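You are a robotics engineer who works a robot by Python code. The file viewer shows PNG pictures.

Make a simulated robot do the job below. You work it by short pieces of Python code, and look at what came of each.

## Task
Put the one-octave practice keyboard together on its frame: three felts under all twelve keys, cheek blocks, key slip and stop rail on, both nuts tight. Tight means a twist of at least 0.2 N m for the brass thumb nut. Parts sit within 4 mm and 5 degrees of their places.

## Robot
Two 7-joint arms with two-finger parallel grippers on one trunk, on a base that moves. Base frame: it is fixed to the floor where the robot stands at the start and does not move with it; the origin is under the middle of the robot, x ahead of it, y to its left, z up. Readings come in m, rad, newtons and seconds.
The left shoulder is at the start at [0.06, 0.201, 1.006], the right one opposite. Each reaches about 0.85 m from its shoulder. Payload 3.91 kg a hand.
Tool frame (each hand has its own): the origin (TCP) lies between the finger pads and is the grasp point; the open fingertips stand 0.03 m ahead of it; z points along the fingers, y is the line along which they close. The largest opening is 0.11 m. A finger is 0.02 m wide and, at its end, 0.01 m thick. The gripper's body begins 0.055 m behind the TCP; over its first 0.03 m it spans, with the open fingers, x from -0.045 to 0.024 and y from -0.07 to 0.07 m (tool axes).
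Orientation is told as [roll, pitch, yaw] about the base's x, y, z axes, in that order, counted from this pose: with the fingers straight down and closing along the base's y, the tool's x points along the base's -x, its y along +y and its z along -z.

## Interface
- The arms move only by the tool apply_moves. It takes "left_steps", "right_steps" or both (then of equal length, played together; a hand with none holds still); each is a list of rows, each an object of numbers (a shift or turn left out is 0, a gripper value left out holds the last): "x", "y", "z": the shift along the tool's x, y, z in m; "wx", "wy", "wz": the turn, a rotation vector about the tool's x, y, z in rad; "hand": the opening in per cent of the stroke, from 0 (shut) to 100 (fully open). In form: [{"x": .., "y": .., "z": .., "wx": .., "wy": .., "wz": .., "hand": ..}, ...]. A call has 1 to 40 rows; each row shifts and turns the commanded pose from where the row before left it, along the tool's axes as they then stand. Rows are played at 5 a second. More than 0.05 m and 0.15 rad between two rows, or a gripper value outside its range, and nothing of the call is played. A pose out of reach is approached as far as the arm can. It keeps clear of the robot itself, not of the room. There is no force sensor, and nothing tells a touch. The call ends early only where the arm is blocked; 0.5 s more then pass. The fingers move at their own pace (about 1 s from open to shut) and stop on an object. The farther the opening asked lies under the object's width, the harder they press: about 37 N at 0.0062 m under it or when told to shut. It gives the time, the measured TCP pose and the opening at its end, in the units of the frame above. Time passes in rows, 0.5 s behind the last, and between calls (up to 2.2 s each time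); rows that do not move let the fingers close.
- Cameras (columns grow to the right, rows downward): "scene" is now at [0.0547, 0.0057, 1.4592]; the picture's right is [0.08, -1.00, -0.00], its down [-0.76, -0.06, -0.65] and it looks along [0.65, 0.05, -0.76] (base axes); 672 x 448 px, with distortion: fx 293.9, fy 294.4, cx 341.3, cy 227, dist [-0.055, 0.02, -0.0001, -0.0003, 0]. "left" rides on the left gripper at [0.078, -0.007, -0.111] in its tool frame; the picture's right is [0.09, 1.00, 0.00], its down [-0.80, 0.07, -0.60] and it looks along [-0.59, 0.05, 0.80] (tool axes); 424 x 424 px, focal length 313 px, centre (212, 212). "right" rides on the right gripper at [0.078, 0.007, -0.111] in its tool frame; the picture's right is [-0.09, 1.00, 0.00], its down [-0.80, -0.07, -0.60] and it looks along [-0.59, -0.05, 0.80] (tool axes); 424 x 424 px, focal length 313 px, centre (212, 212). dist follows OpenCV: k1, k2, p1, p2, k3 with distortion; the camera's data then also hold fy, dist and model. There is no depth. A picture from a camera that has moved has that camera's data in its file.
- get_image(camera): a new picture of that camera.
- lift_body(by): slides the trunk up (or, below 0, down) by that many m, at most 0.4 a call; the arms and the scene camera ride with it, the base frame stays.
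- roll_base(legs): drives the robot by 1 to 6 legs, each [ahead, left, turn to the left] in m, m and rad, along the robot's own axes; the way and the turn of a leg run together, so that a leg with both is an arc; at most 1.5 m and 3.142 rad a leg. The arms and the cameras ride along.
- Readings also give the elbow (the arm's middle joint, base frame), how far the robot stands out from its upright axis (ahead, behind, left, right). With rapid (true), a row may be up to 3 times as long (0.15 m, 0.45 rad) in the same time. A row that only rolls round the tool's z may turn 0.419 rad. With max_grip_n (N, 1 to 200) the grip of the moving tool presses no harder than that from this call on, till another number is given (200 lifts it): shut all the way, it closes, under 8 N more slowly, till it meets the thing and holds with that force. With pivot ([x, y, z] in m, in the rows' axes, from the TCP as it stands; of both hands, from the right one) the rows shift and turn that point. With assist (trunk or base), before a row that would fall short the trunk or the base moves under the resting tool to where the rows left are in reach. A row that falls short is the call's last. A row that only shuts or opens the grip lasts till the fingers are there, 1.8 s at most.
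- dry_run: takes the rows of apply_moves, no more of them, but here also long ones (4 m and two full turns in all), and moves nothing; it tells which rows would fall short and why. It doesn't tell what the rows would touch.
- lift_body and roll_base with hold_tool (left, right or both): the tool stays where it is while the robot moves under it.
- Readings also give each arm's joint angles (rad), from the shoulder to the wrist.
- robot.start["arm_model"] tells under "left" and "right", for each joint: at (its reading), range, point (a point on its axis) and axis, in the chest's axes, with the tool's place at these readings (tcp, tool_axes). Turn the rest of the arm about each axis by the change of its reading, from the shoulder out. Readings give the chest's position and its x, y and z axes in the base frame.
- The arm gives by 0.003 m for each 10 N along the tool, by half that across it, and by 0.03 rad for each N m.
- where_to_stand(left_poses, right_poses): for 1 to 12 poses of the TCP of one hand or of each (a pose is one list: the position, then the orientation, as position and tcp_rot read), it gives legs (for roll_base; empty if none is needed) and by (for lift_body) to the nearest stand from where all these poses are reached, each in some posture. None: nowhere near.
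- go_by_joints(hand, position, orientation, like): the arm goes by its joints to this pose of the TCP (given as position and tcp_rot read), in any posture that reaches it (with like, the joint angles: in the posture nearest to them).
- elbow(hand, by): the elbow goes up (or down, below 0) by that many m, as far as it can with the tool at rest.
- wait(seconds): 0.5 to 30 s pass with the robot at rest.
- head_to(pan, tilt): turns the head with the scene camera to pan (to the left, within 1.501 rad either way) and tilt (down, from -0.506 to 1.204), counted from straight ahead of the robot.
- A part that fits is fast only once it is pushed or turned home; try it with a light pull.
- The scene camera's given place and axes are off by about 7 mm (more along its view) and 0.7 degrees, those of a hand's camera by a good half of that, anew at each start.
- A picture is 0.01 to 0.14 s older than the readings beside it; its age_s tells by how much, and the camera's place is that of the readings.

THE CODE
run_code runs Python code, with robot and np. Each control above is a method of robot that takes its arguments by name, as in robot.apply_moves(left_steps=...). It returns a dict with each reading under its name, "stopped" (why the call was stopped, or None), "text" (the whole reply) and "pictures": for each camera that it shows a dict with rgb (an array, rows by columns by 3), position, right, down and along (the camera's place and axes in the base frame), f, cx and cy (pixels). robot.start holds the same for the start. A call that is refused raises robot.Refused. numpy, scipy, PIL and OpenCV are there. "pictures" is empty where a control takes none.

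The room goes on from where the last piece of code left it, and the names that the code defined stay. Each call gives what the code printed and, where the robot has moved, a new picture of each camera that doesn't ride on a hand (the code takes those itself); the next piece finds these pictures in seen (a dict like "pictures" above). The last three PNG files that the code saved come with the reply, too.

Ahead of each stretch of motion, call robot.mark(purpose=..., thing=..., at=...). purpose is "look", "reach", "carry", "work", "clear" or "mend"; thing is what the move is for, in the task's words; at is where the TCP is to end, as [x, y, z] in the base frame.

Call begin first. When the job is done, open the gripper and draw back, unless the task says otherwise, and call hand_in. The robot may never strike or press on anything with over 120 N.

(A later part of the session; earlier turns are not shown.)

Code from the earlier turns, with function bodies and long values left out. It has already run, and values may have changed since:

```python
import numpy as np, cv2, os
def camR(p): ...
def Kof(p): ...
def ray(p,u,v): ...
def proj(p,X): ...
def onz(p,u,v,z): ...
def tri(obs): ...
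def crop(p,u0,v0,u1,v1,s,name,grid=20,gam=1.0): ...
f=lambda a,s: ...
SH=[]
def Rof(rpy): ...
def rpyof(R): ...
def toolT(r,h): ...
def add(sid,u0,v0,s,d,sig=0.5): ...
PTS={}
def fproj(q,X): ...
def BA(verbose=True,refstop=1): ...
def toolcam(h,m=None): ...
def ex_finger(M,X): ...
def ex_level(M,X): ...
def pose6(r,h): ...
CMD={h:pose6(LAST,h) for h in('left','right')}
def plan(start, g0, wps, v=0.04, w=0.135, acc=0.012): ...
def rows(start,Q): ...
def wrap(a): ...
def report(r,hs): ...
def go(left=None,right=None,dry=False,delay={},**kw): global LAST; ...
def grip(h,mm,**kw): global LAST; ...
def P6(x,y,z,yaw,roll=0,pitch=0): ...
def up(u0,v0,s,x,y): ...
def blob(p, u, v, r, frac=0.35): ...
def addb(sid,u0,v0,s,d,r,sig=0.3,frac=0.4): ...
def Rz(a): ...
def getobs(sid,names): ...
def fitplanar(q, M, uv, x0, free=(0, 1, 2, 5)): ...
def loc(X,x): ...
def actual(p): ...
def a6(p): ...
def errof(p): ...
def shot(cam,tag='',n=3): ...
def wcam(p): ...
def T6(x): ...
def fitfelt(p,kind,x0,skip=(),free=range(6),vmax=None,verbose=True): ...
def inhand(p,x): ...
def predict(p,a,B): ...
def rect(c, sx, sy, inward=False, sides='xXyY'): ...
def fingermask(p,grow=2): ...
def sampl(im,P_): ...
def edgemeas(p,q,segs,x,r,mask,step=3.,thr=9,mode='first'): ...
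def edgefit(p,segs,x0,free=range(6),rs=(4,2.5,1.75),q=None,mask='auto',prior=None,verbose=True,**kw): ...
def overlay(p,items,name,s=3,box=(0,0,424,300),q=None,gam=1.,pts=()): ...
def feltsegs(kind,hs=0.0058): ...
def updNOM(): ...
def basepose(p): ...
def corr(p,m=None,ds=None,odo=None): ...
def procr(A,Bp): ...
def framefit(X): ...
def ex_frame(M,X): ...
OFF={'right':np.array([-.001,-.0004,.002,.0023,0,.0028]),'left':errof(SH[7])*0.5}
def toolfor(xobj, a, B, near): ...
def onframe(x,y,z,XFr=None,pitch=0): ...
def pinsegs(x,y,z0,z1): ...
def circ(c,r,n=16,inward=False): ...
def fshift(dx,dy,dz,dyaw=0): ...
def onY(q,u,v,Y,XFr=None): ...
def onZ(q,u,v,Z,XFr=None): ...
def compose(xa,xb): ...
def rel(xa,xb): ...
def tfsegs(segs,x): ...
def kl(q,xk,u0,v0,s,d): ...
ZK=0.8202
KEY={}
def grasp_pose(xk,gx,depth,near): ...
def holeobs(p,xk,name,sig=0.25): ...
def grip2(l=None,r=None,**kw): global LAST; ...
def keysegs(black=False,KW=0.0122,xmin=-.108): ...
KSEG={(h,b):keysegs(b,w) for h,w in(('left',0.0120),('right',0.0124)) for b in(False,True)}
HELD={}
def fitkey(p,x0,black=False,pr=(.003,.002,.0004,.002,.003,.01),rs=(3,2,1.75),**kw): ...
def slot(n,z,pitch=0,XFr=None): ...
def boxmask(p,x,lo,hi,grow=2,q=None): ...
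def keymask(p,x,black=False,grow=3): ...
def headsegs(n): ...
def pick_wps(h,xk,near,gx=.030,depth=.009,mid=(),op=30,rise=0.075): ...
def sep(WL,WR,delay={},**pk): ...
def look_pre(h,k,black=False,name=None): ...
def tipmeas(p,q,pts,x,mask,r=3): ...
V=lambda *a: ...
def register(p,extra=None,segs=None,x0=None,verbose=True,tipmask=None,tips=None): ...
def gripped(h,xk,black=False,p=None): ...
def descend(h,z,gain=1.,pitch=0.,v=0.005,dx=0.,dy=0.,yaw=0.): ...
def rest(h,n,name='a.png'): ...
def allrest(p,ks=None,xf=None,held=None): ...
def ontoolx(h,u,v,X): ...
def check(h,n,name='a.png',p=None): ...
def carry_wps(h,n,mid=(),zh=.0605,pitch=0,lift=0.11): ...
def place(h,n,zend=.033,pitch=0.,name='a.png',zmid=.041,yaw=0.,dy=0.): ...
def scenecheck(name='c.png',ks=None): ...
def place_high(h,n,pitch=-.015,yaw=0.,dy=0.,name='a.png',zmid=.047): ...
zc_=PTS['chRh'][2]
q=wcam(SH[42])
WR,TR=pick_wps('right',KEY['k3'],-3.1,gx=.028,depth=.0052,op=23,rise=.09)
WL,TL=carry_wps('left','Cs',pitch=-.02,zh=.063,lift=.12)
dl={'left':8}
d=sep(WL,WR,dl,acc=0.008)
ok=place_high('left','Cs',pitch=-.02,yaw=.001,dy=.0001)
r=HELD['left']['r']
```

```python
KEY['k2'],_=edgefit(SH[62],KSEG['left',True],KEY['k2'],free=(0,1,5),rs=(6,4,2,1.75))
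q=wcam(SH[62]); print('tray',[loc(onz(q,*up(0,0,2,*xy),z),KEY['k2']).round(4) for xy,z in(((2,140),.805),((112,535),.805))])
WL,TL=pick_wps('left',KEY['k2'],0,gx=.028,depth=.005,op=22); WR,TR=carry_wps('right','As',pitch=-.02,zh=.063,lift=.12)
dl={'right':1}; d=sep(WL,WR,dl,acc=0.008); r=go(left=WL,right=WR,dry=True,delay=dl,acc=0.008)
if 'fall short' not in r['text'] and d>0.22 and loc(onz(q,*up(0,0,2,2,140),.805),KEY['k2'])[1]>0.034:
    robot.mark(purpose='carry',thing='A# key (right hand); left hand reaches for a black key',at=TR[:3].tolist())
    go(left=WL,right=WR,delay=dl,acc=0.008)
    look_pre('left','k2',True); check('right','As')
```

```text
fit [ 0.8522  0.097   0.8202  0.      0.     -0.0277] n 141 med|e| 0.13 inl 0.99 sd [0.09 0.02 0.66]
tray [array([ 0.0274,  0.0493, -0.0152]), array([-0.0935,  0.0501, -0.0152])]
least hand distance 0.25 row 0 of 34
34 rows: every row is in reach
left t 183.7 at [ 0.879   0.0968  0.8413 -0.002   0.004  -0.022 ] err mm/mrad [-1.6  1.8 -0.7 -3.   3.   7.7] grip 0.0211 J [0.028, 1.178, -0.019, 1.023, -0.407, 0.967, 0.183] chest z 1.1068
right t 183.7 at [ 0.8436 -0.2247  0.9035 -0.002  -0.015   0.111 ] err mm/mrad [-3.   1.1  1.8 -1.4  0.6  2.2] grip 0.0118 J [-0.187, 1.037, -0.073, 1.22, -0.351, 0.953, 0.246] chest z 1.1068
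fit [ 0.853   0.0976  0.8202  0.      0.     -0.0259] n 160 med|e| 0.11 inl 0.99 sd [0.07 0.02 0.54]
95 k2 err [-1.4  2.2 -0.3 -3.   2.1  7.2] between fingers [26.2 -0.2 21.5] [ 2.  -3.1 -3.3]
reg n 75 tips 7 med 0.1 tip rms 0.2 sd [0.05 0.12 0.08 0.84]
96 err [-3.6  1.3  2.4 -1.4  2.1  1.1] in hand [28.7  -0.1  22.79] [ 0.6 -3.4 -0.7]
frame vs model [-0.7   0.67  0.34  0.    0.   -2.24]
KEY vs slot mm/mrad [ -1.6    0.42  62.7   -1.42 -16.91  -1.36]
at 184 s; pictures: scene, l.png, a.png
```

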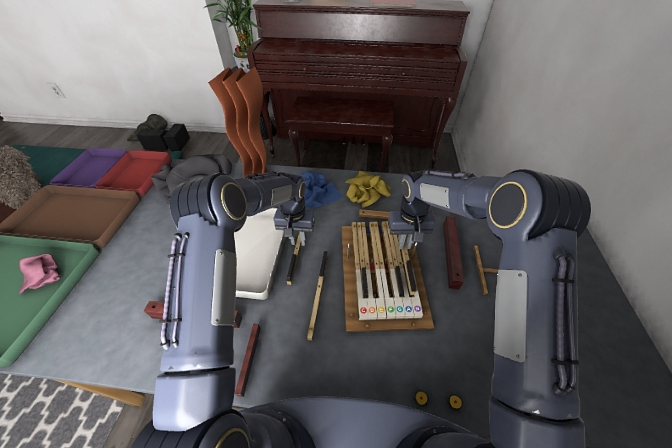

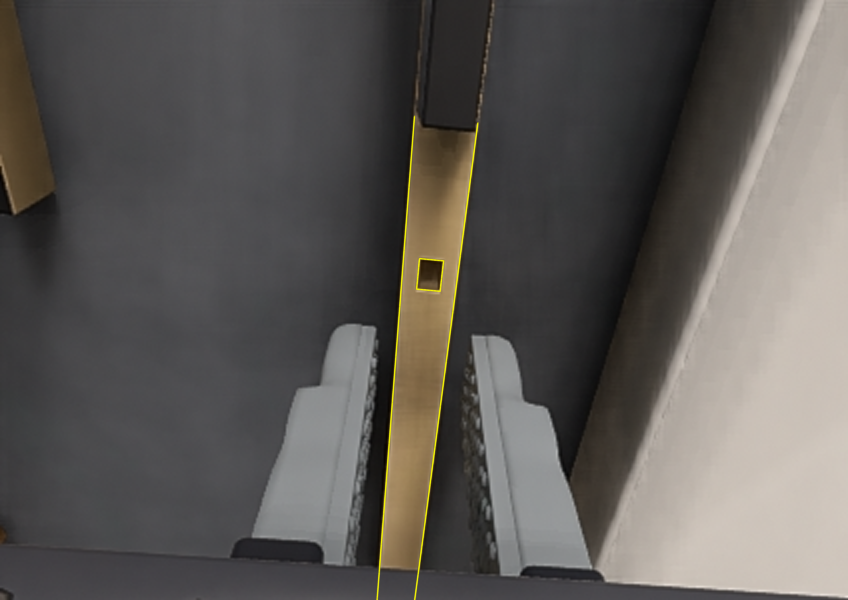

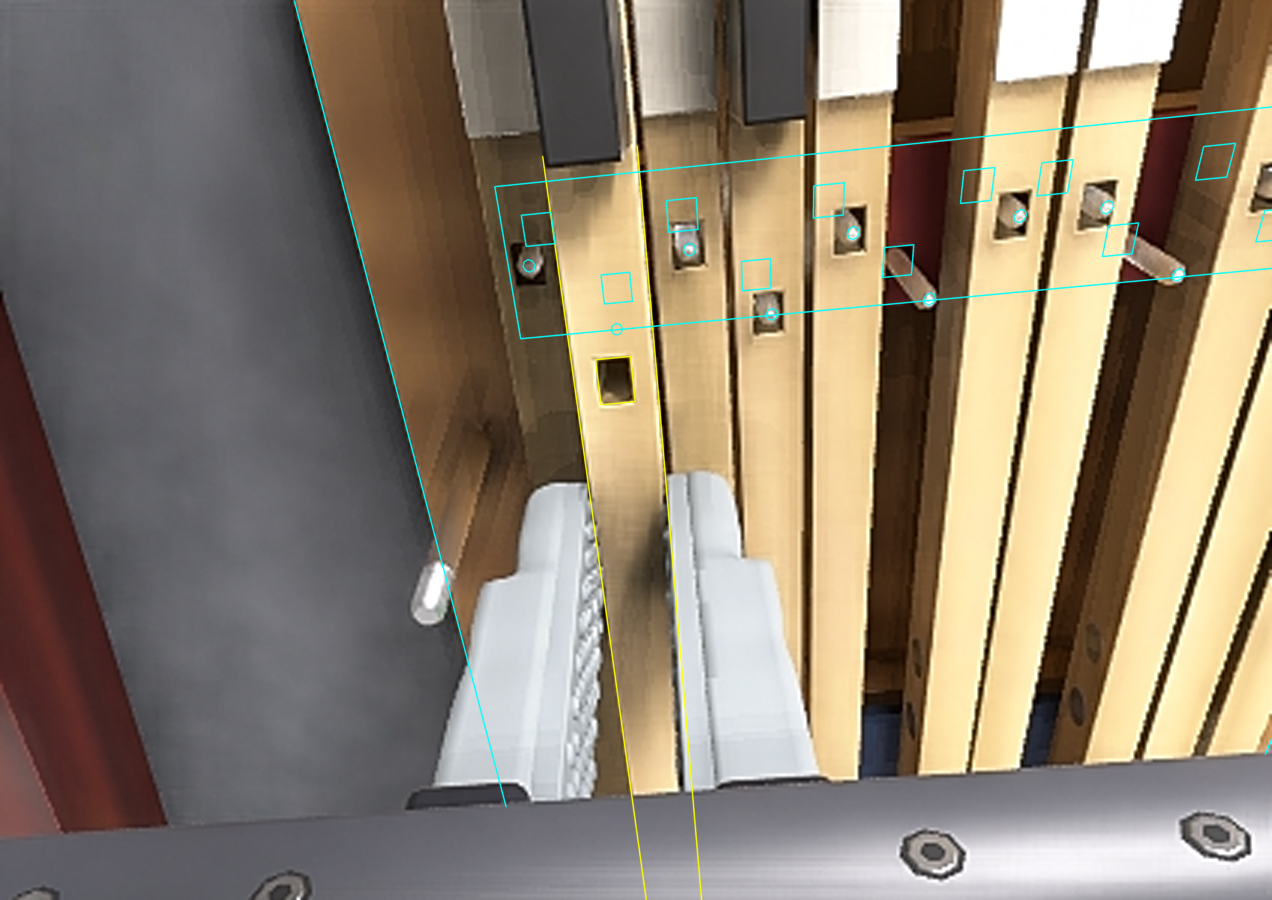

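```python
ok=place_high('right','As',pitch=-.02,yaw=-.001,dy=.0001)
r=HELD['right']['r']
if ok and abs(r[1]-.102*r[5])<.0012:
    robot.mark(purpose='clear',thing='A# key (right hand lets go); left hand grips a black key',at=CMD['right'][:3].tolist())
    grip2(0,17,max_grip_n=20); p=rest('right','As','b.png'); L=gripped('left',KEY['k2'],True)
scenecheck();
```

```text
right t 185.2 at [ 0.8454 -0.2239  0.8882 -0.004  -0.011   0.111 ] err mm/mrad [-2.3  2.   2.1 -4.1  6.1  2. ] grip 0.0118 J [-0.182, 1.07, -0.079, 1.208, -0.354, 0.932, 0.248] chest z 1.1068
reg n 77 tips 8 med 0.12 tip rms 0.26 sd [0.04 0.12 0.07 0.8 ]
97 err [-2.2  1.5  2.5 -4.7  5.3  0.7] in hand [28.7  -0.15 22.79] [ 0.6 -3.4 -0.4]
frame vs model [ 0.21  0.09 -0.51  0.    0.   -1.06]
KEY vs slot mm/mrad [ -0.13   0.55  48.13  -4.   -15.17  -2.38]
right t 186.5 at [ 0.8447 -0.2241  0.8788 -0.002  -0.019   0.116 ] err mm/mrad [-3.1  2.1  3.9 -4.2  0.7  6. ] grip 0.0118 J [-0.175, 1.086, -0.079, 1.211, -0.358, 0.904, 0.244] chest z 1.1069
reg n 75 tips 7 med 0.11 tip rms 0.26 sd [0.04 0.11 0.07 0.75]
98 err [-3.2  1.9  3.9 -4.7  1.4  5. ] in hand [28.75 -0.24 22.79] [ 0.6 -3.4  0.9]
frame vs model [-0.93  0.1   0.05  0.    0.   -0.22]
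KEY vs slot mm/mrad [  0.17   0.42  37.64  -1.84 -21.63   3.33]
wanted z 0.03690235960215486
left t 188.4 at [ 0.8794  0.0969  0.8416 -0.004   0.006  -0.022 ] err mm/mrad [-1.2  1.9 -0.4 -5.   5.   7.7] grip 0.0117 J [0.03, 1.18, -0.017, 1.018, -0.405, 0.97, 0.18] chest z 1.1068
right t 188.4 at [ 0.8449 -0.2237  0.8783 -0.001  -0.019   0.116 ] err mm/mrad [-2.9  2.5  3.4 -3.2  0.7  6. ] grip 0.0173 J [-0.175, 1.087, -0.079, 1.211, -0.356, 0.904, 0.244] chest z 1.1068
99 REST vs slot [ 0.76  0.17 32.2   0.    0.    8.79]
fit [ 0.8533  0.0975  0.8202  0.      0.     -0.0252] n 93 med|e| 0.12 inl 0.97 sd [0.07 0.02 0.72]
100 in hand [26.231   0.0032 21.7467] [ 3.4 -3.5 -2. ]
at 188 s; pictures: scene, a.png, b.png, c.png
```

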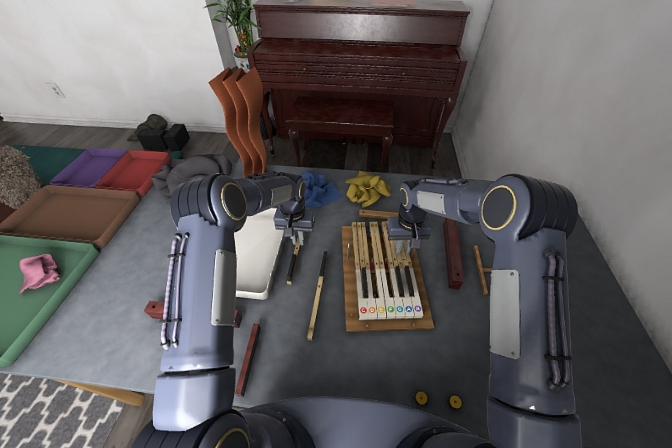

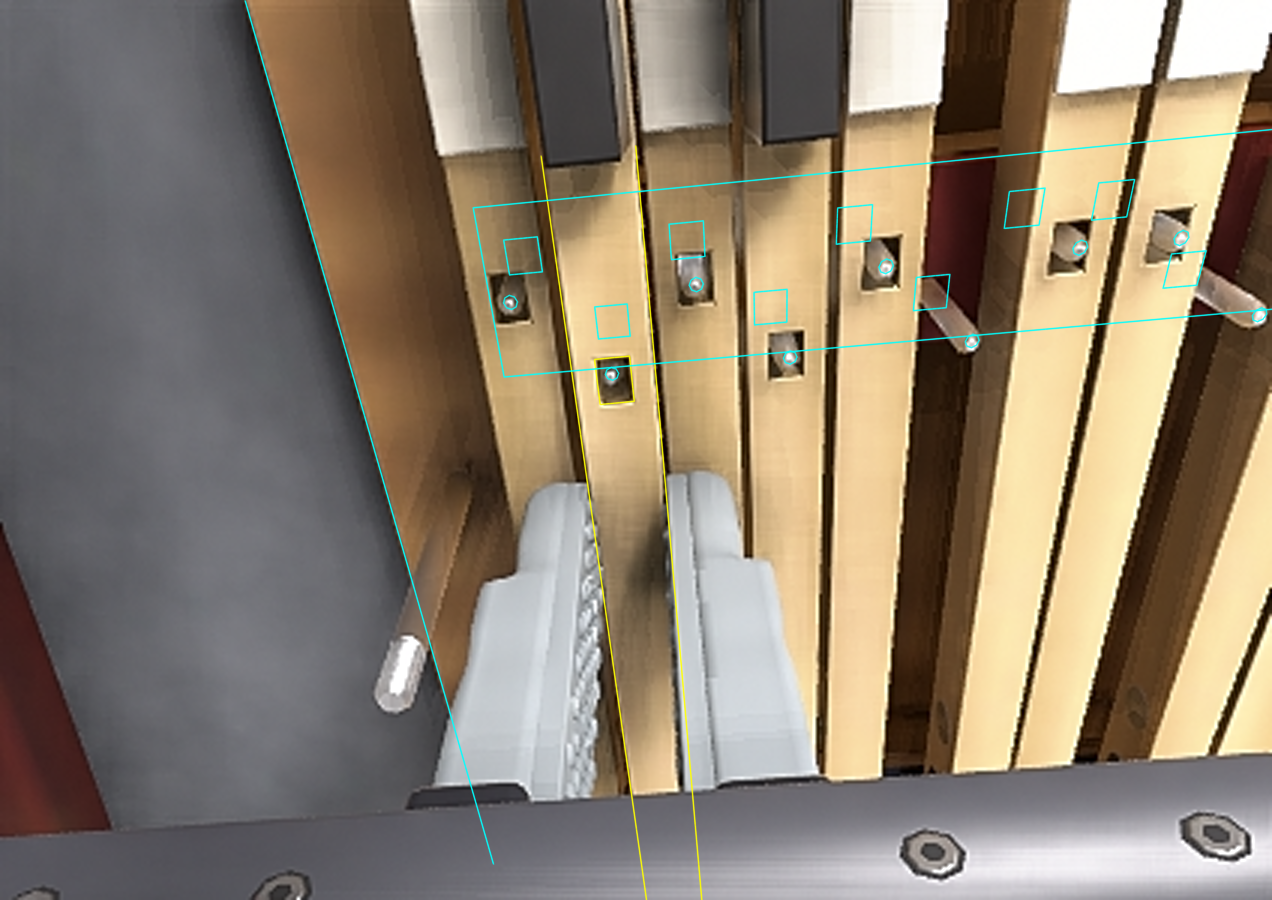

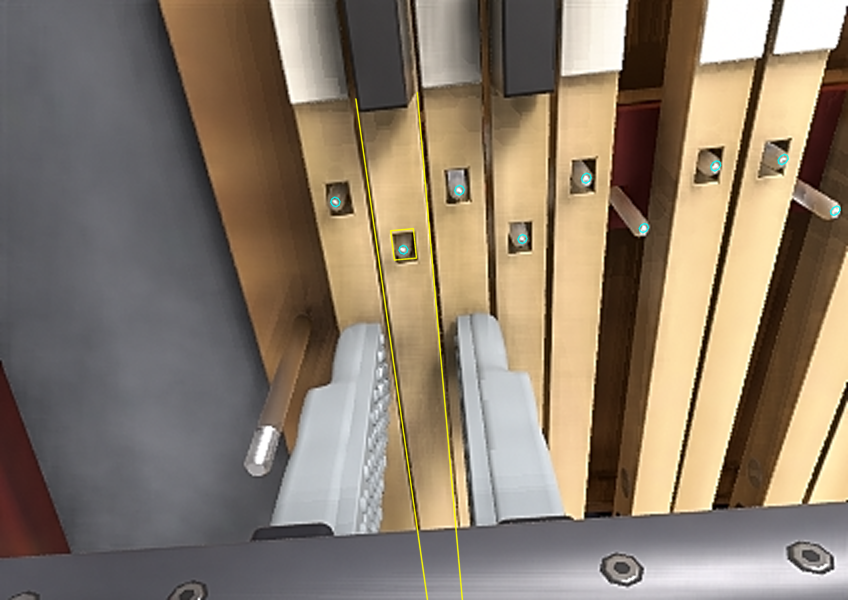

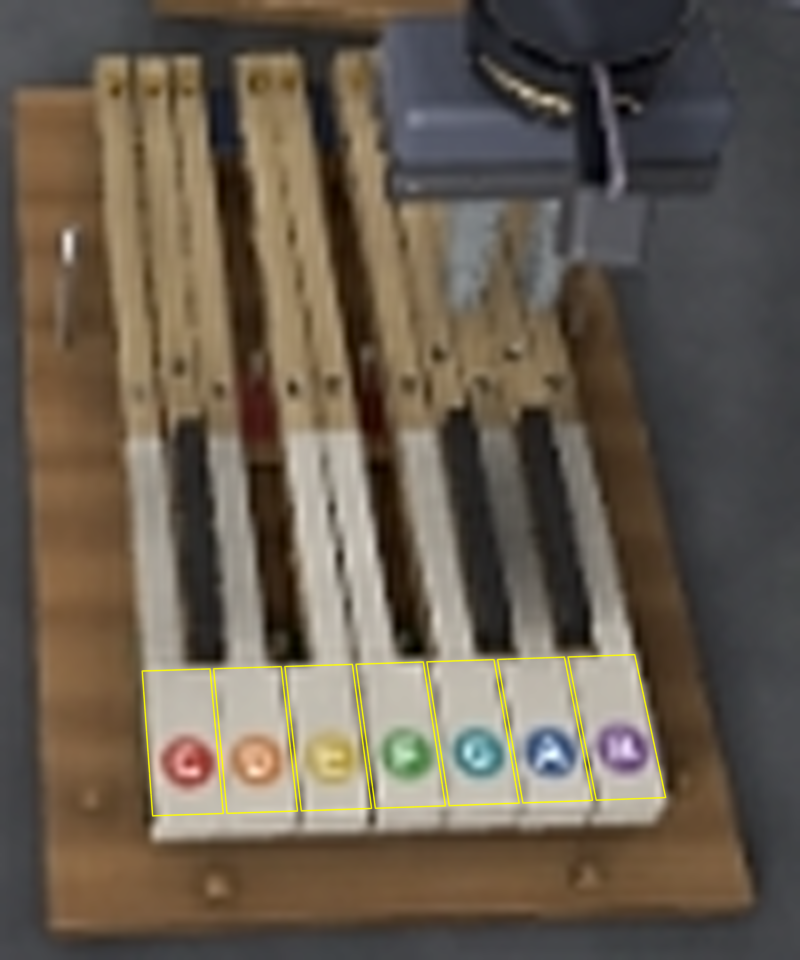

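```python
def cheeksegs(W=0.029,HS=0.008,rear=.021,front=-.227):
    sg=rect([0,0,0],HS,HS,True)
    for s in(1,-1):
        for a,b in((front,-.12),(-.12,-.04),(-.04,rear)): sg.append((V(a,s*W/2,0),V(b,s*W/2,0),V(0,s,0),'max'))
    sg+=[(V(rear,-W/2,0),V(rear,W/2,0),V(1,0,0),'max'),(V(front,-W/2,0),V(front,W/2,0),V(-1,0,0),'max')]
    return sg
XCR=np.array([0.7778,-0.3776,0.8488,0,0,3.070])
def cheek_grasp(x,depth,near,gx=-.065):
    t,R=T6(x); p=t+R@[gx,0,0]; return P6(p[0],p[1],x[2]-depth+0.027,near+wrap(x[5]+np.pi-near))
TR=cheek_grasp(XCR,.008,0)-OFF['right']; c=CMD['right']
WR=[(c+[0,0,.075,0,0,0],None,0.03),(TR+[0,0,.075,0,0,0],44,0.03),(TR+[0,0,.04,0,0,0],44,0)]
WL,TL=carry_wps('left','Fs',pitch=-.02,zh=.063,lift=.12)
dl={'left':1}; d=sep(WL,WR,dl,acc=0.008); r=go(left=WL,right=WR,dry=True,delay=dl,acc=0.008)
if 'fall short' not in r['text'] and d>0.2:
    robot.mark(purpose='carry',thing='F# key (left hand); right hand reaches for a cheek block',at=TL[:3].tolist())
    go(left=WL,right=WR,delay=dl,acc=0.008)
    Rr=shot('right'); print(Rr['id']); overlay(Rr,[(cheeksegs(),XCR)],'r.png'); check('left','Fs')
```

```text
least hand distance 0.21 row 14 of 17
17 rows: every row is in reach
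left t 192.3 at [ 0.8356 -0.1714  0.9033 -0.001  -0.016   0.111 ] err mm/mrad [-1.7  1.6  0.5  1.4 -0.5 -1.8] grip 0.0116 J [-0.468, 1.286, -0.037, 0.915, -0.319, 1.105, 0.737] chest z 1.1073
right t 192.3 at [ 0.8411 -0.383   0.9069 -0.002  -0.001  -0.074 ] err mm/mrad [-2.9  0.2  1.5 -2.  -2.   0.6] grip 0.0438 J [0.058, 0.932, -0.124, 1.218, -0.305, 0.965, 0.108] chest z 1.1073
102
reg n 169 tips 10 med 0.11 tip rms 0.21 sd [0.04 0.07 0.05 0.38]
103 err [-0.9  1.7  0.4  0.3  1.1 -1.1] in hand [26.16  0.04 21.75] [ 3.4 -3.5 -2.4]
frame vs model [ 0.67  0.53  0.05  0.    0.   -1.74]
KEY vs slot mm/mrad [ -1.03   0.43  63.22   1.28 -17.91  -1.82]
at 192 s; pictures: scene, r.png, a.png
```

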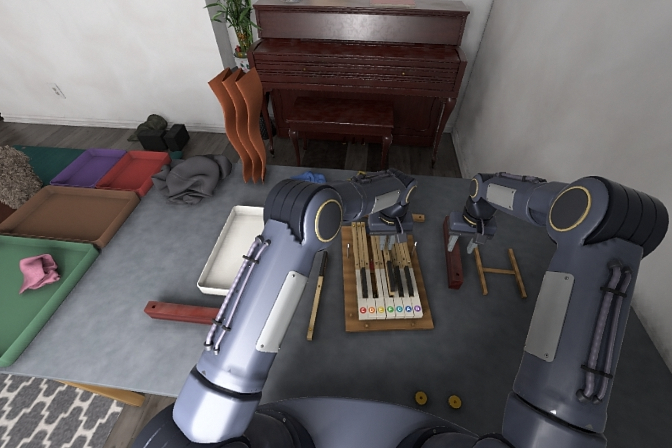

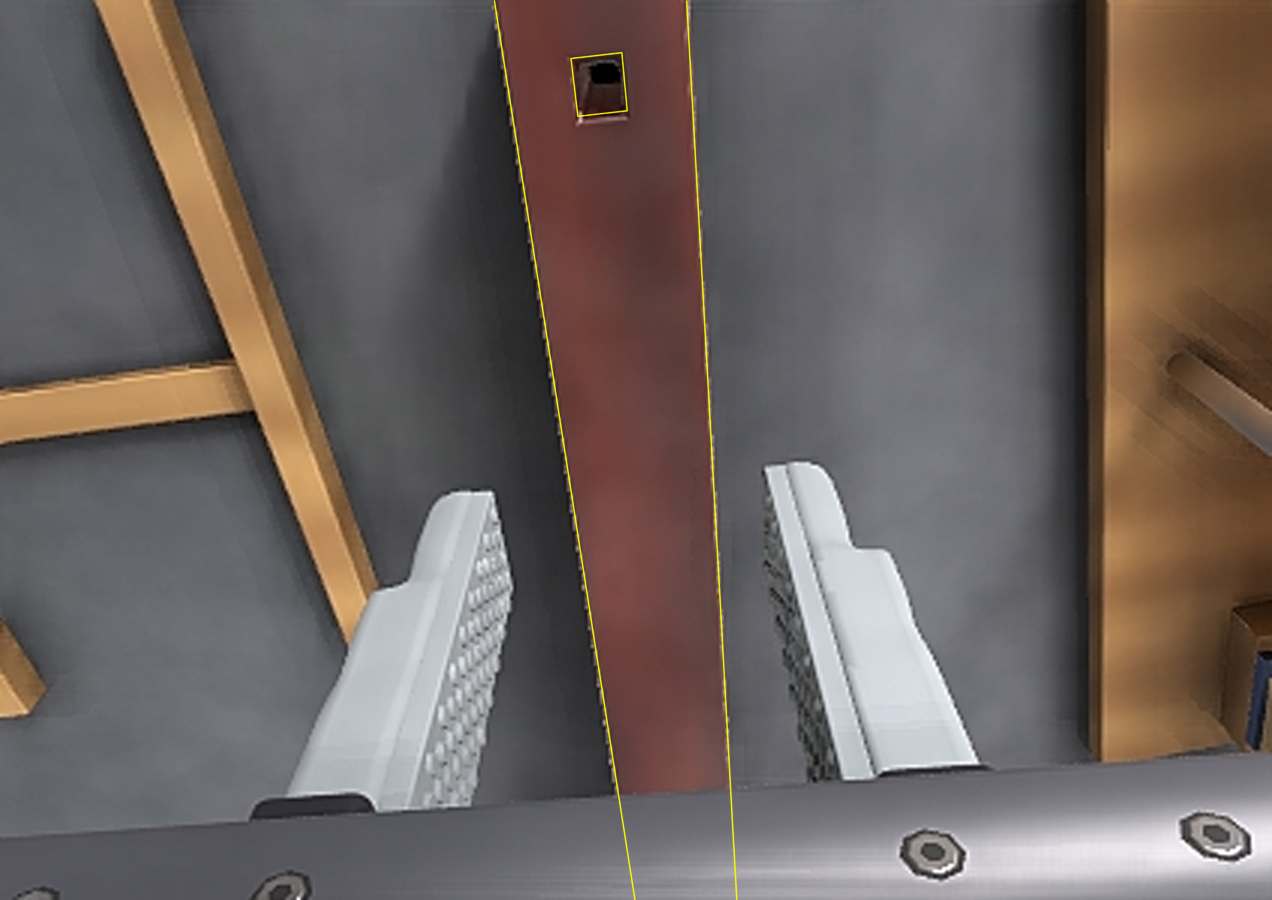

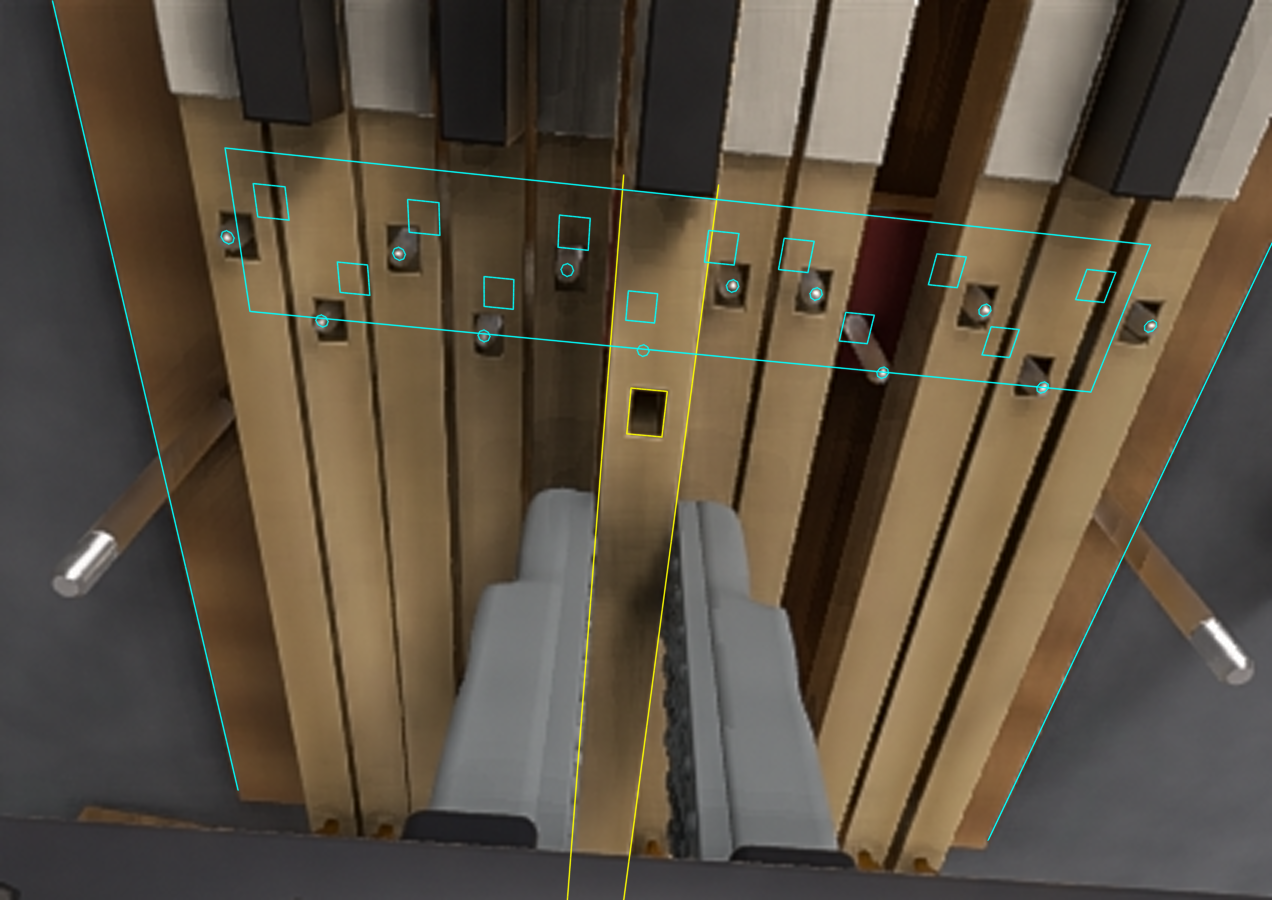

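```python
SHC=SH[102]; H=HELD['left']
allrest(H['p'],['F','G','E','D'],H['xf'],H['m0'])
ok=place_high('left','Fs',pitch=-.02,yaw=.004,dy=.0003)
r=HELD['left']['r']
if ok and abs(r[1]-.102*r[5])<.0012:
    robot.mark(purpose='clear',thing='F# key',at=CMD['left'][:3].tolist())
    grip('left',17); p=rest('left','Fs','b.png')
scenecheck();
```

```text
F [0.66 0.26 7.58] n 64 med 0.09
G [0.76 0.71 5.05] n 64 med 0.22
E [0.41 0.18 0.95] n 133 med 0.1
D [ 0.33 -0.28 -0.66] n 178 med 0.15
left t 193.8 at [ 0.838  -0.1737  0.8867  0.001  -0.014   0.12  ] err mm/mrad [ 0.  -0.8  0.1  4.1  2.5  3.2] grip 0.0116 J [-0.461, 1.321, -0.042, 0.895, -0.319, 1.089, 0.742] chest z 1.1073
reg n 156 tips 10 med 0.1 tip rms 0.22 sd [0.03 0.06 0.05 0.34]
104 err [-0.1  0.4  0.3  3.8  3.6  3. ] in hand [26.18  0.05 21.75] [ 3.4 -3.5 -1.2]
frame vs model [-0.16  0.26  0.27  0.    0.   -1.93]
KEY vs slot mm/mrad [  1.02  -0.77  46.71   4.12 -16.39   7.8 ]
left t 195.2 at [ 0.8375 -0.1717  0.8783 -0.007  -0.021   0.12  ] err mm/mrad [ 0.4  0.5  0.4 -1.8 -2.6  6. ] grip 0.0116 J [-0.456, 1.325, -0.044, 0.918, -0.321, 1.051, 0.744] chest z 1.1073
reg n 120 tips 11 med 0.19 tip rms 0.25 sd [0.03 0.07 0.05 0.4 ]
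105 err [ 0.9  0.9  0.1 -2.  -1.4  5.8] in hand [26.27  0.06 21.75] [ 3.4 -3.5 -1.6]
frame vs model [ 0.87  0.2   0.07  0.    0.   -1.83]
KEY vs slot mm/mrad [  0.3    0.25  37.88  -3.81 -23.3    7.34]
wanted z 0.037953316636153936
left t 195.9 at [ 0.8375 -0.1716  0.8784 -0.007  -0.019   0.12  ] err mm/mrad [ 0.4  0.6  0.5 -1.8 -0.6  6. ] grip 0.0173 J [-0.456, 1.325, -0.044, 0.915, -0.321, 1.054, 0.744] chest z 1.1073
106 REST vs slot [ 0.54  0.07 32.2   0.    0.    7.1 ]
at 196 s; pictures: scene, a.png, b.png, c.png
```

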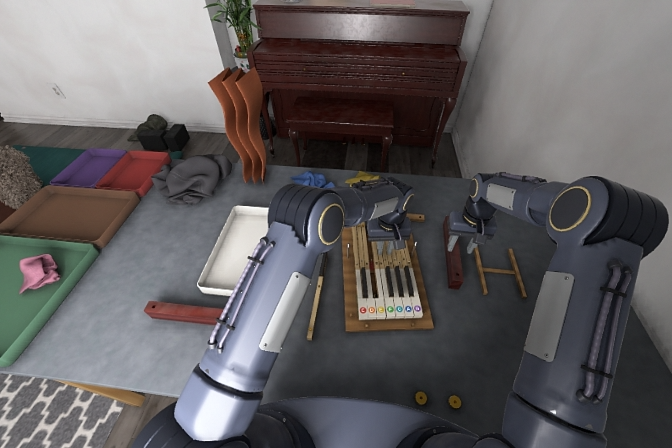

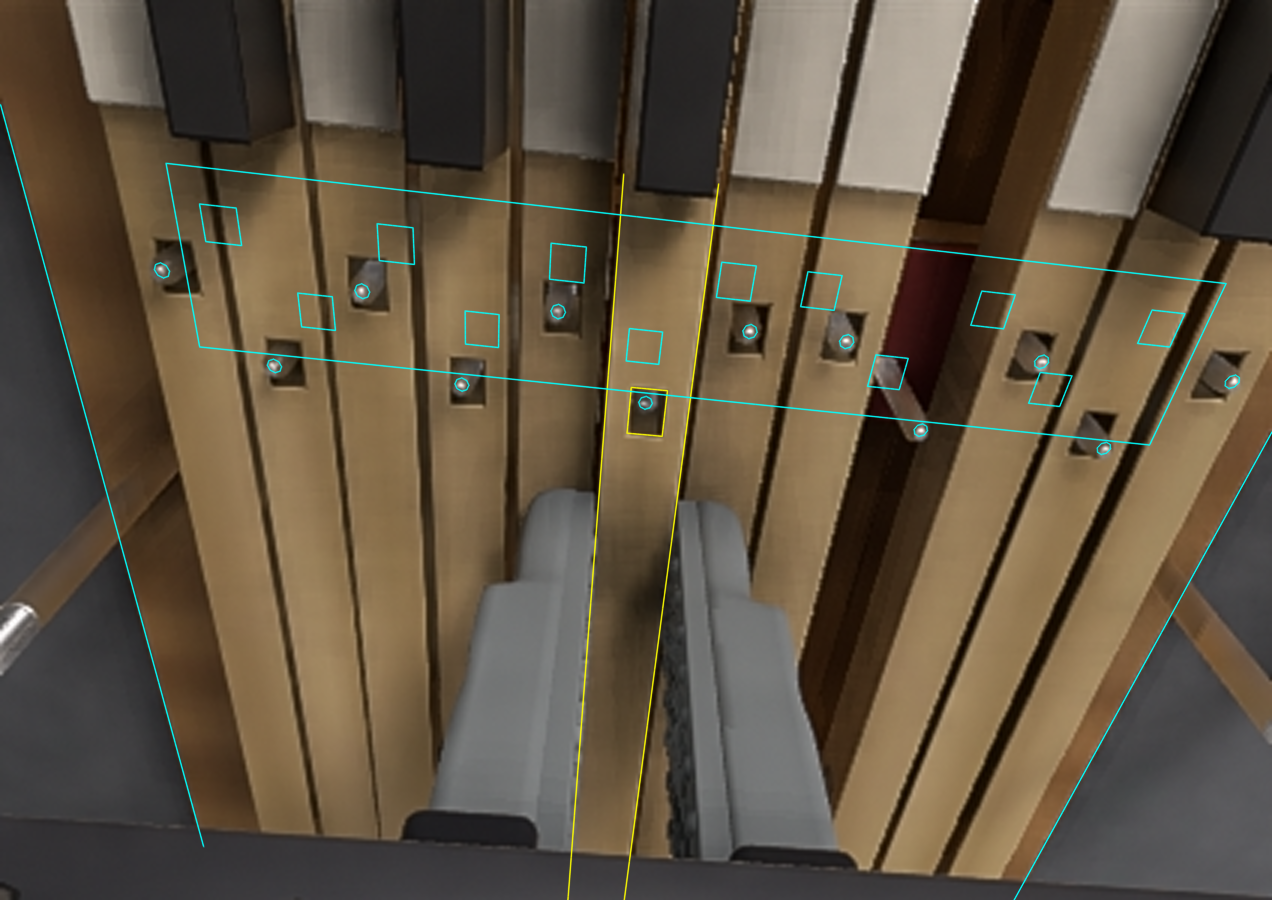

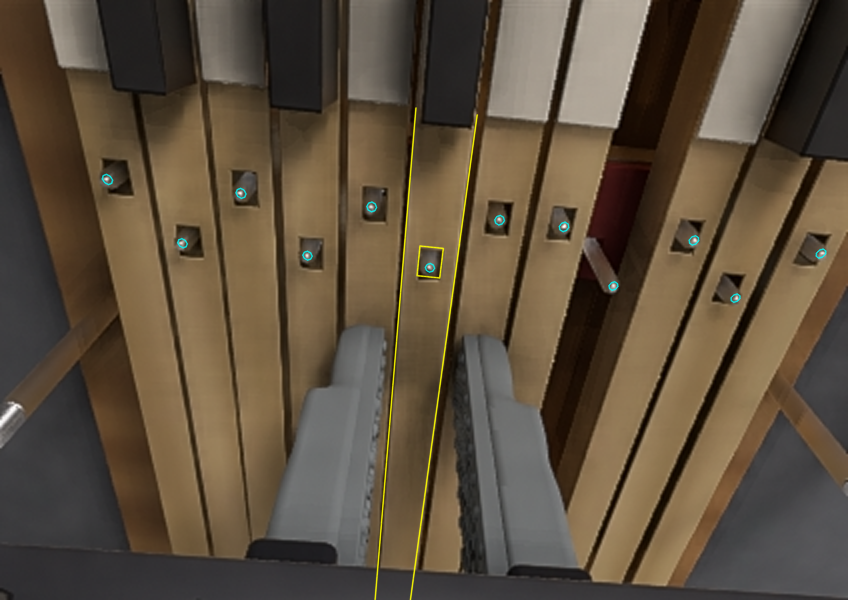

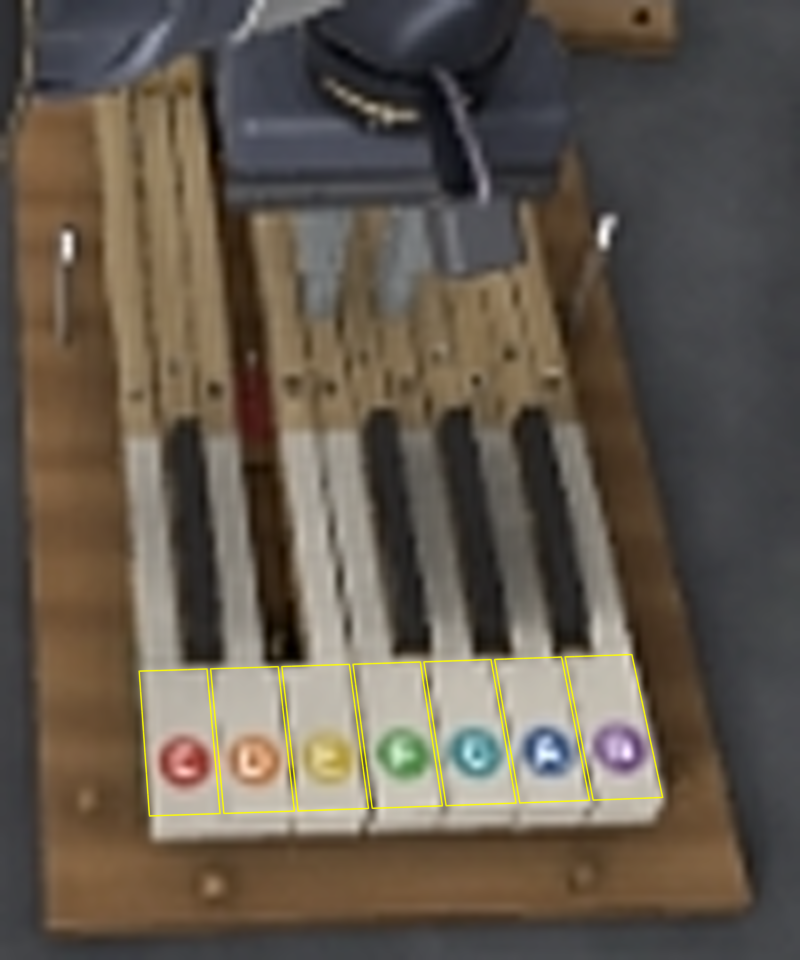

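```python
crop(SHC,150,0,250,60,12,'a.png',grid=10,gam=.6)
for W_ in(.029,.030,.031):
    for p in(SHC,SH[87],SH[93]):
        x,_=edgefit(p,cheeksegs(W_)[4:],XCR,free=(1,2,5),rs=(4,2,1.75),verbose=False); print(W_,p['id'],x)
crop(SH[87],260,0,424,270,4,'b.png',grid=10,gam=.7)
```

```text
0.029 102 [ 0.7778 -0.3777  0.8509  0.      0.      3.0659]
0.029 87 [ 0.7778 -0.3754  0.8502  0.      0.      3.0714]
0.029 93 [ 0.7778 -0.377   0.8484  0.      0.      3.0715]
0.03 102 [ 0.7778 -0.3779  0.8453  0.      0.      3.0658]
0.03 87 [ 0.7778 -0.3767  0.8466  0.      0.      3.0705]
0.03 93 [ 0.7778 -0.3774  0.8467  0.      0.      3.0712]
0.031 102 [ 0.7778 -0.3782  0.8394  0.      0.      3.0661]
Traceback (most recent call last):
  File "code79", line 5, in <module>
    x,_=edgefit(p,cheeksegs(W_)[4:],XCR,free=(1,2,5),rs=(4,2,1.75),verbose=False); print(W_,p['id'],x)
        ~~~~~~~^^^^^^^^^^^^^^^^^^^^^^^^^^^^^^^^^^^^^^^^^^^^^^^^^^^^^^^^^^^^^^^^^^
  File "code19", line 52, in edgefit
    s=least_squares(res,x[free],x_scale=.001,loss='cauchy',f_scale=0.25 if r<3 else 0.7); x[free]=s.x
  File "code19", line 50, in res
    y=x.copy();y[free]=a;t,R=T6(y); e=((fproj(q,Pm@R.T+t)-U)*N).sum(1)
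                                                ~~^~~~
ValueError: matmul: Input operand 1 has a mismatch in its core dimension 0, with gufunc signature (n?,k),(k,m?)->(n?,m?) (size 3 is different from 0)
at 196 s; pictures: a.png
```

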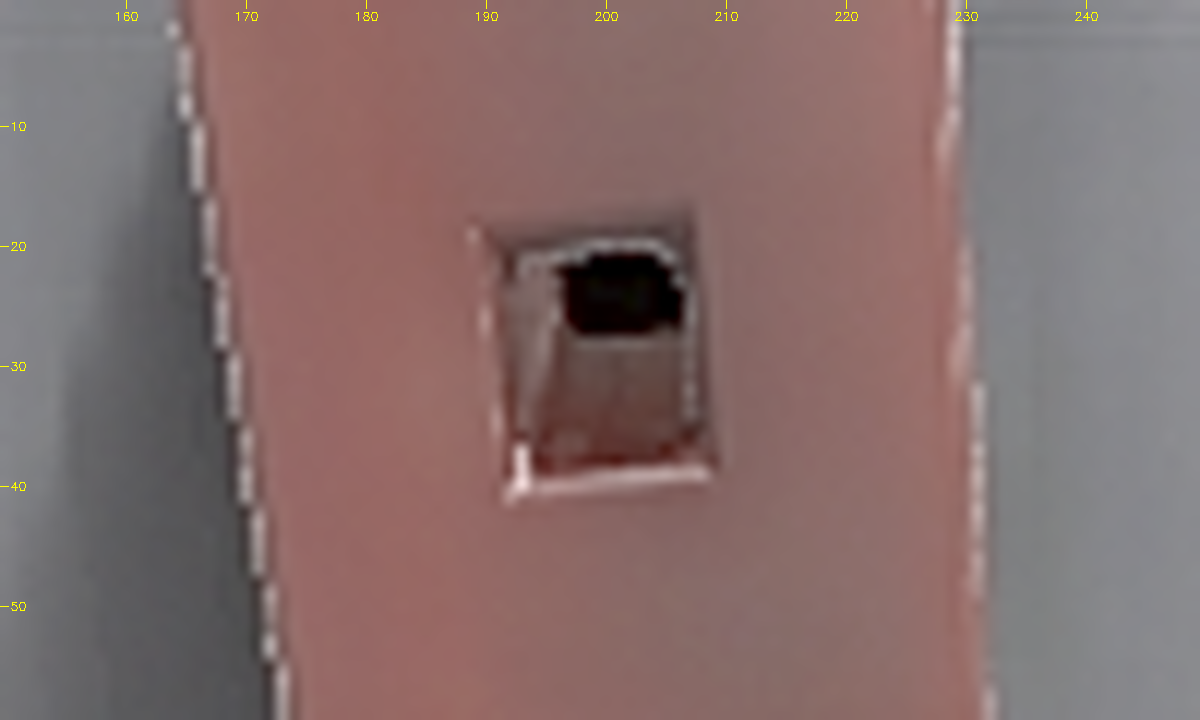

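```python
q=wcam(SHC); hc=onz(q,*up(150,0,12,597,354),.8478); XCR=np.r_[hc,0,0,3.066]; print(XCR)
e=errof(SHC); TR=cheek_grasp(XCR,.0085,0)-(e*.5+OFF['right']*.5)
WR=[(TR,40,0)]
KEY['k1']=np.array([0.726,0.0102,ZK,0,0,3.0985])
WL,TL=pick_wps('left',KEY['k1'],-3.1,gx=.028,depth=.005,op=26,rise=.085)
dl={'right':18}; d=sep(WL,WR,dl,acc=0.008); r=go(left=WL,right=WR,dry=True,delay=dl,acc=0.008)
if 'fall short' not in r['text'] and d>0.2:
    robot.mark(purpose='reach',thing='black key (left hand), cheek block (right hand)',at=TL[:3].tolist())
    go(left=WL,right=WR,delay=dl,acc=0.008)
    look_pre('left','k1',True); Rr=shot('right'); print(Rr['id'],errof(Rr)); overlay(Rr,[(cheeksegs(.0297),XCR)],'r.png',s=2); print(inhand(Rr,XCR)); scenecheck();
```

```text
[ 0.7784 -0.3778  0.8478  0.      0.      3.066 ]
least hand distance 0.211 row 0 of 33
33 rows: every row is in reach
left t 202.9 at [0.6977 0.011  0.8429 0.001  0.002  3.101 ] err mm/mrad [-0.7  0.8  0.9  0.   1.   4.5] grip 0.0255 J [0.182, 0.979, 0.442, 1.829, -1.138, 0.801, -2.103] chest z 1.1068
right t 202.9 at [ 0.8428 -0.3823  0.8658 -0.003   0.004  -0.074 ] err mm/mrad [-2.6  1.1  1.8 -4.2  2.7  3.3] grip 0.0403 J [0.084, 1.016, -0.127, 1.192, -0.305, 0.909, 0.105] chest z 1.1068
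fit [0.7258 0.0103 0.8202 0.     0.     3.099 ] n 165 med|e| 0.12 inl 0.99 sd [0.1  0.02 0.51]
108 k1 err [-0.4  0.9  1.1 -0.7  1.   4.5] between fingers [27.7 -0.3 22.9] [-0.3 -2.  -2.1]
109 [-0.0023  0.0006  0.0024 -0.0037  0.0027  0.0031]
(array([0.0648, 0.0002, 0.0189]), array([[ 1.    ,  0.0013,  0.004 ],
       [ 0.0013, -1.    , -0.0025],
       [ 0.004 ,  0.0025, -1.    ]]))
at 203 s; pictures: scene, l.png, r.png, c.png
```

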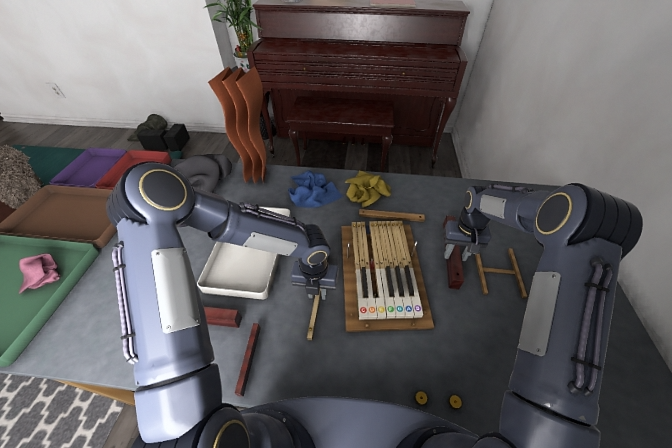

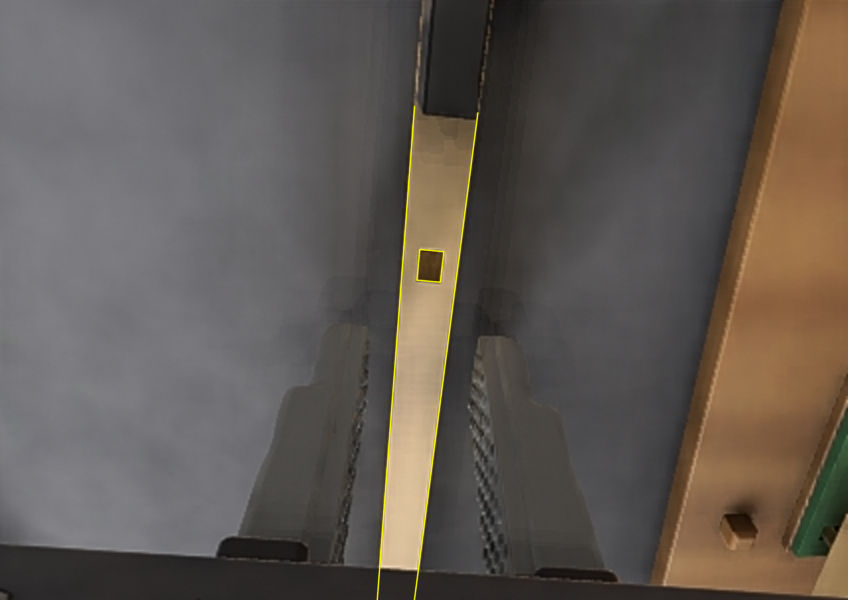

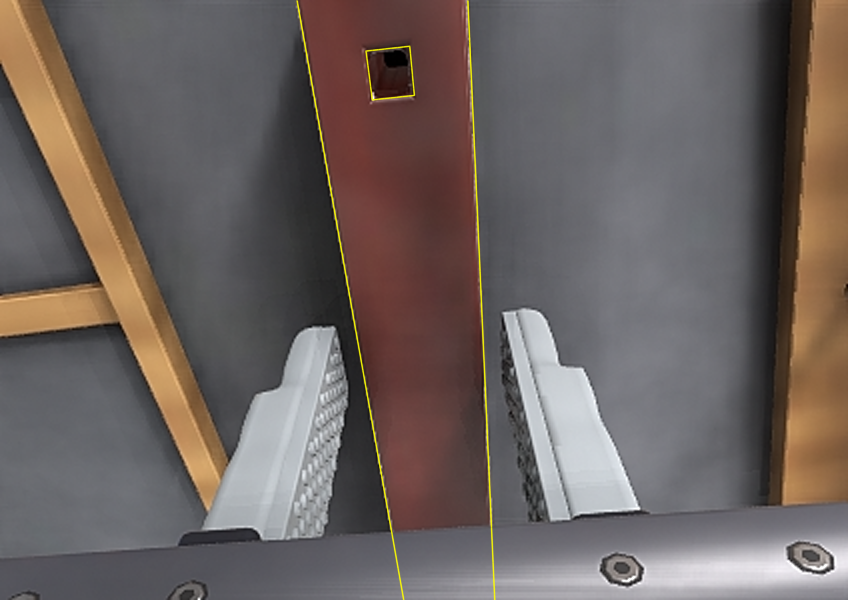

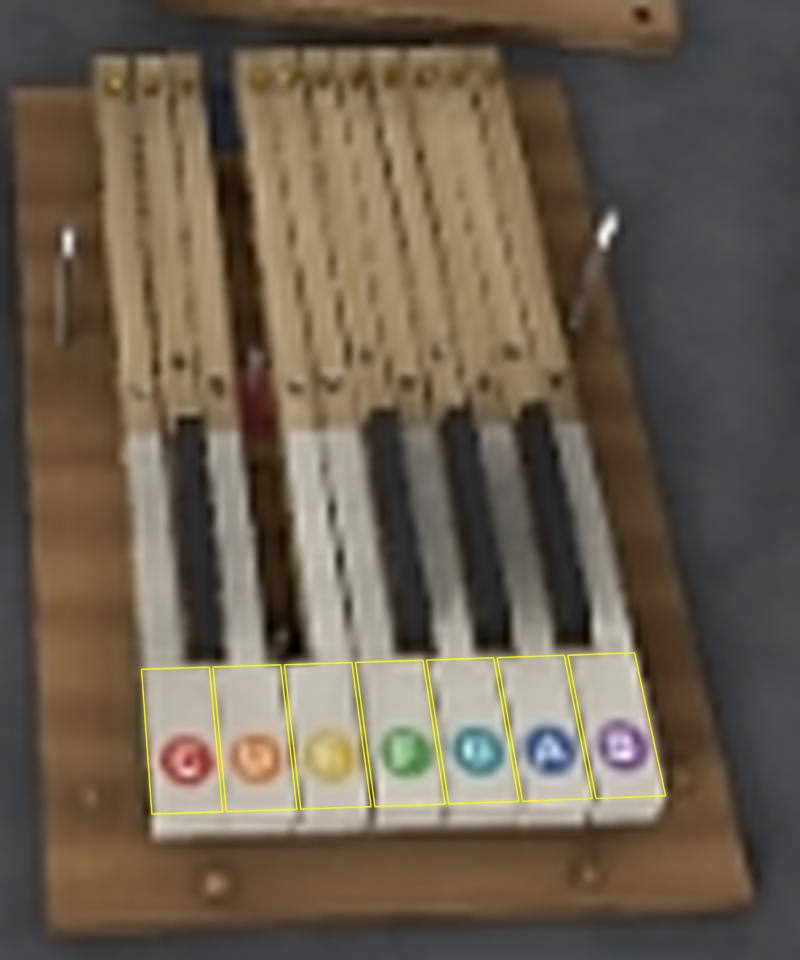

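```python
SHC2=SH[109]
robot.mark(purpose='reach',thing='black key',at=CMD['left'][:3].tolist())
go(left=[(CMD['left']+[0,0,-.0012,0,0,0],18,0)]); grip('left',0,max_grip_n=20); L=gripped('left',KEY['k1'],True)
WL,TL=carry_wps('left','Ds',pitch=-.02,zh=.063,lift=.12)
r=go(left=WL,dry=True,acc=0.008)
if 'fall short' not in r['text']:
    robot.mark(purpose='carry',thing='D# key',at=TL[:3].tolist())
    go(left=WL,acc=0.008); check('left','Ds'); H=HELD['left']; allrest(H['p'],['E','D'],H['xf'],H['m0'])
```

```text
left t 203.9 at [0.6971 0.0113 0.8411 0.001  0.     3.101 ] err mm/mrad [-1.3  1.1  0.3  0.  -1.   4.5] grip 0.0181 J [0.183, 0.981, 0.44, 1.831, -1.138, 0.801, -2.103] chest z 1.1068
left t 205.0 at [0.6967 0.0111 0.841  0.     0.002  3.101 ] err mm/mrad [-1.7  0.9  0.2 -1.   1.   4.5] grip 0.0113 J [0.18, 0.979, 0.438, 1.833, -1.141, 0.798, -2.098] chest z 1.1068
fit [0.7263 0.01   0.8202 0.     0.     3.0992] n 98 med|e| 0.17 inl 0.97 sd [0.09 0.03 0.66]
111 in hand [28.4552 -0.0435 21.5924] [ 0.  -1.8 -1.6]
33 rows: every row is in reach
left t 212.1 at [ 0.8342 -0.1301  0.9038  0.004  -0.015   0.115 ] err mm/mrad [-0.6  1.7  1.   3.   2.2  2.6] grip 0.0112 J [-0.415, 1.204, -0.047, 1.04, -0.337, 1.047, 0.702] chest z 1.1063
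reg n 126 tips 9 med 0.11 tip rms 0.16 sd [0.03 0.07 0.06 0.4 ]
112 err [-0.1  2.   0.9  2.4  2.   3.1] in hand [28.67  0.03 21.59] [ 0.  -1.8 -1.6]
frame vs model [-0.07 -1.01  0.11  0.    0.    5.1 ]
KEY vs slot mm/mrad [  0.4    1.12  63.64   3.4  -17.01  -4.04]
E [0.69 0.46 1.07] n 124 med 0.4
D [0.3  0.02 0.15] n 65 med 0.12
at 212 s; pictures: scene, a.png
```

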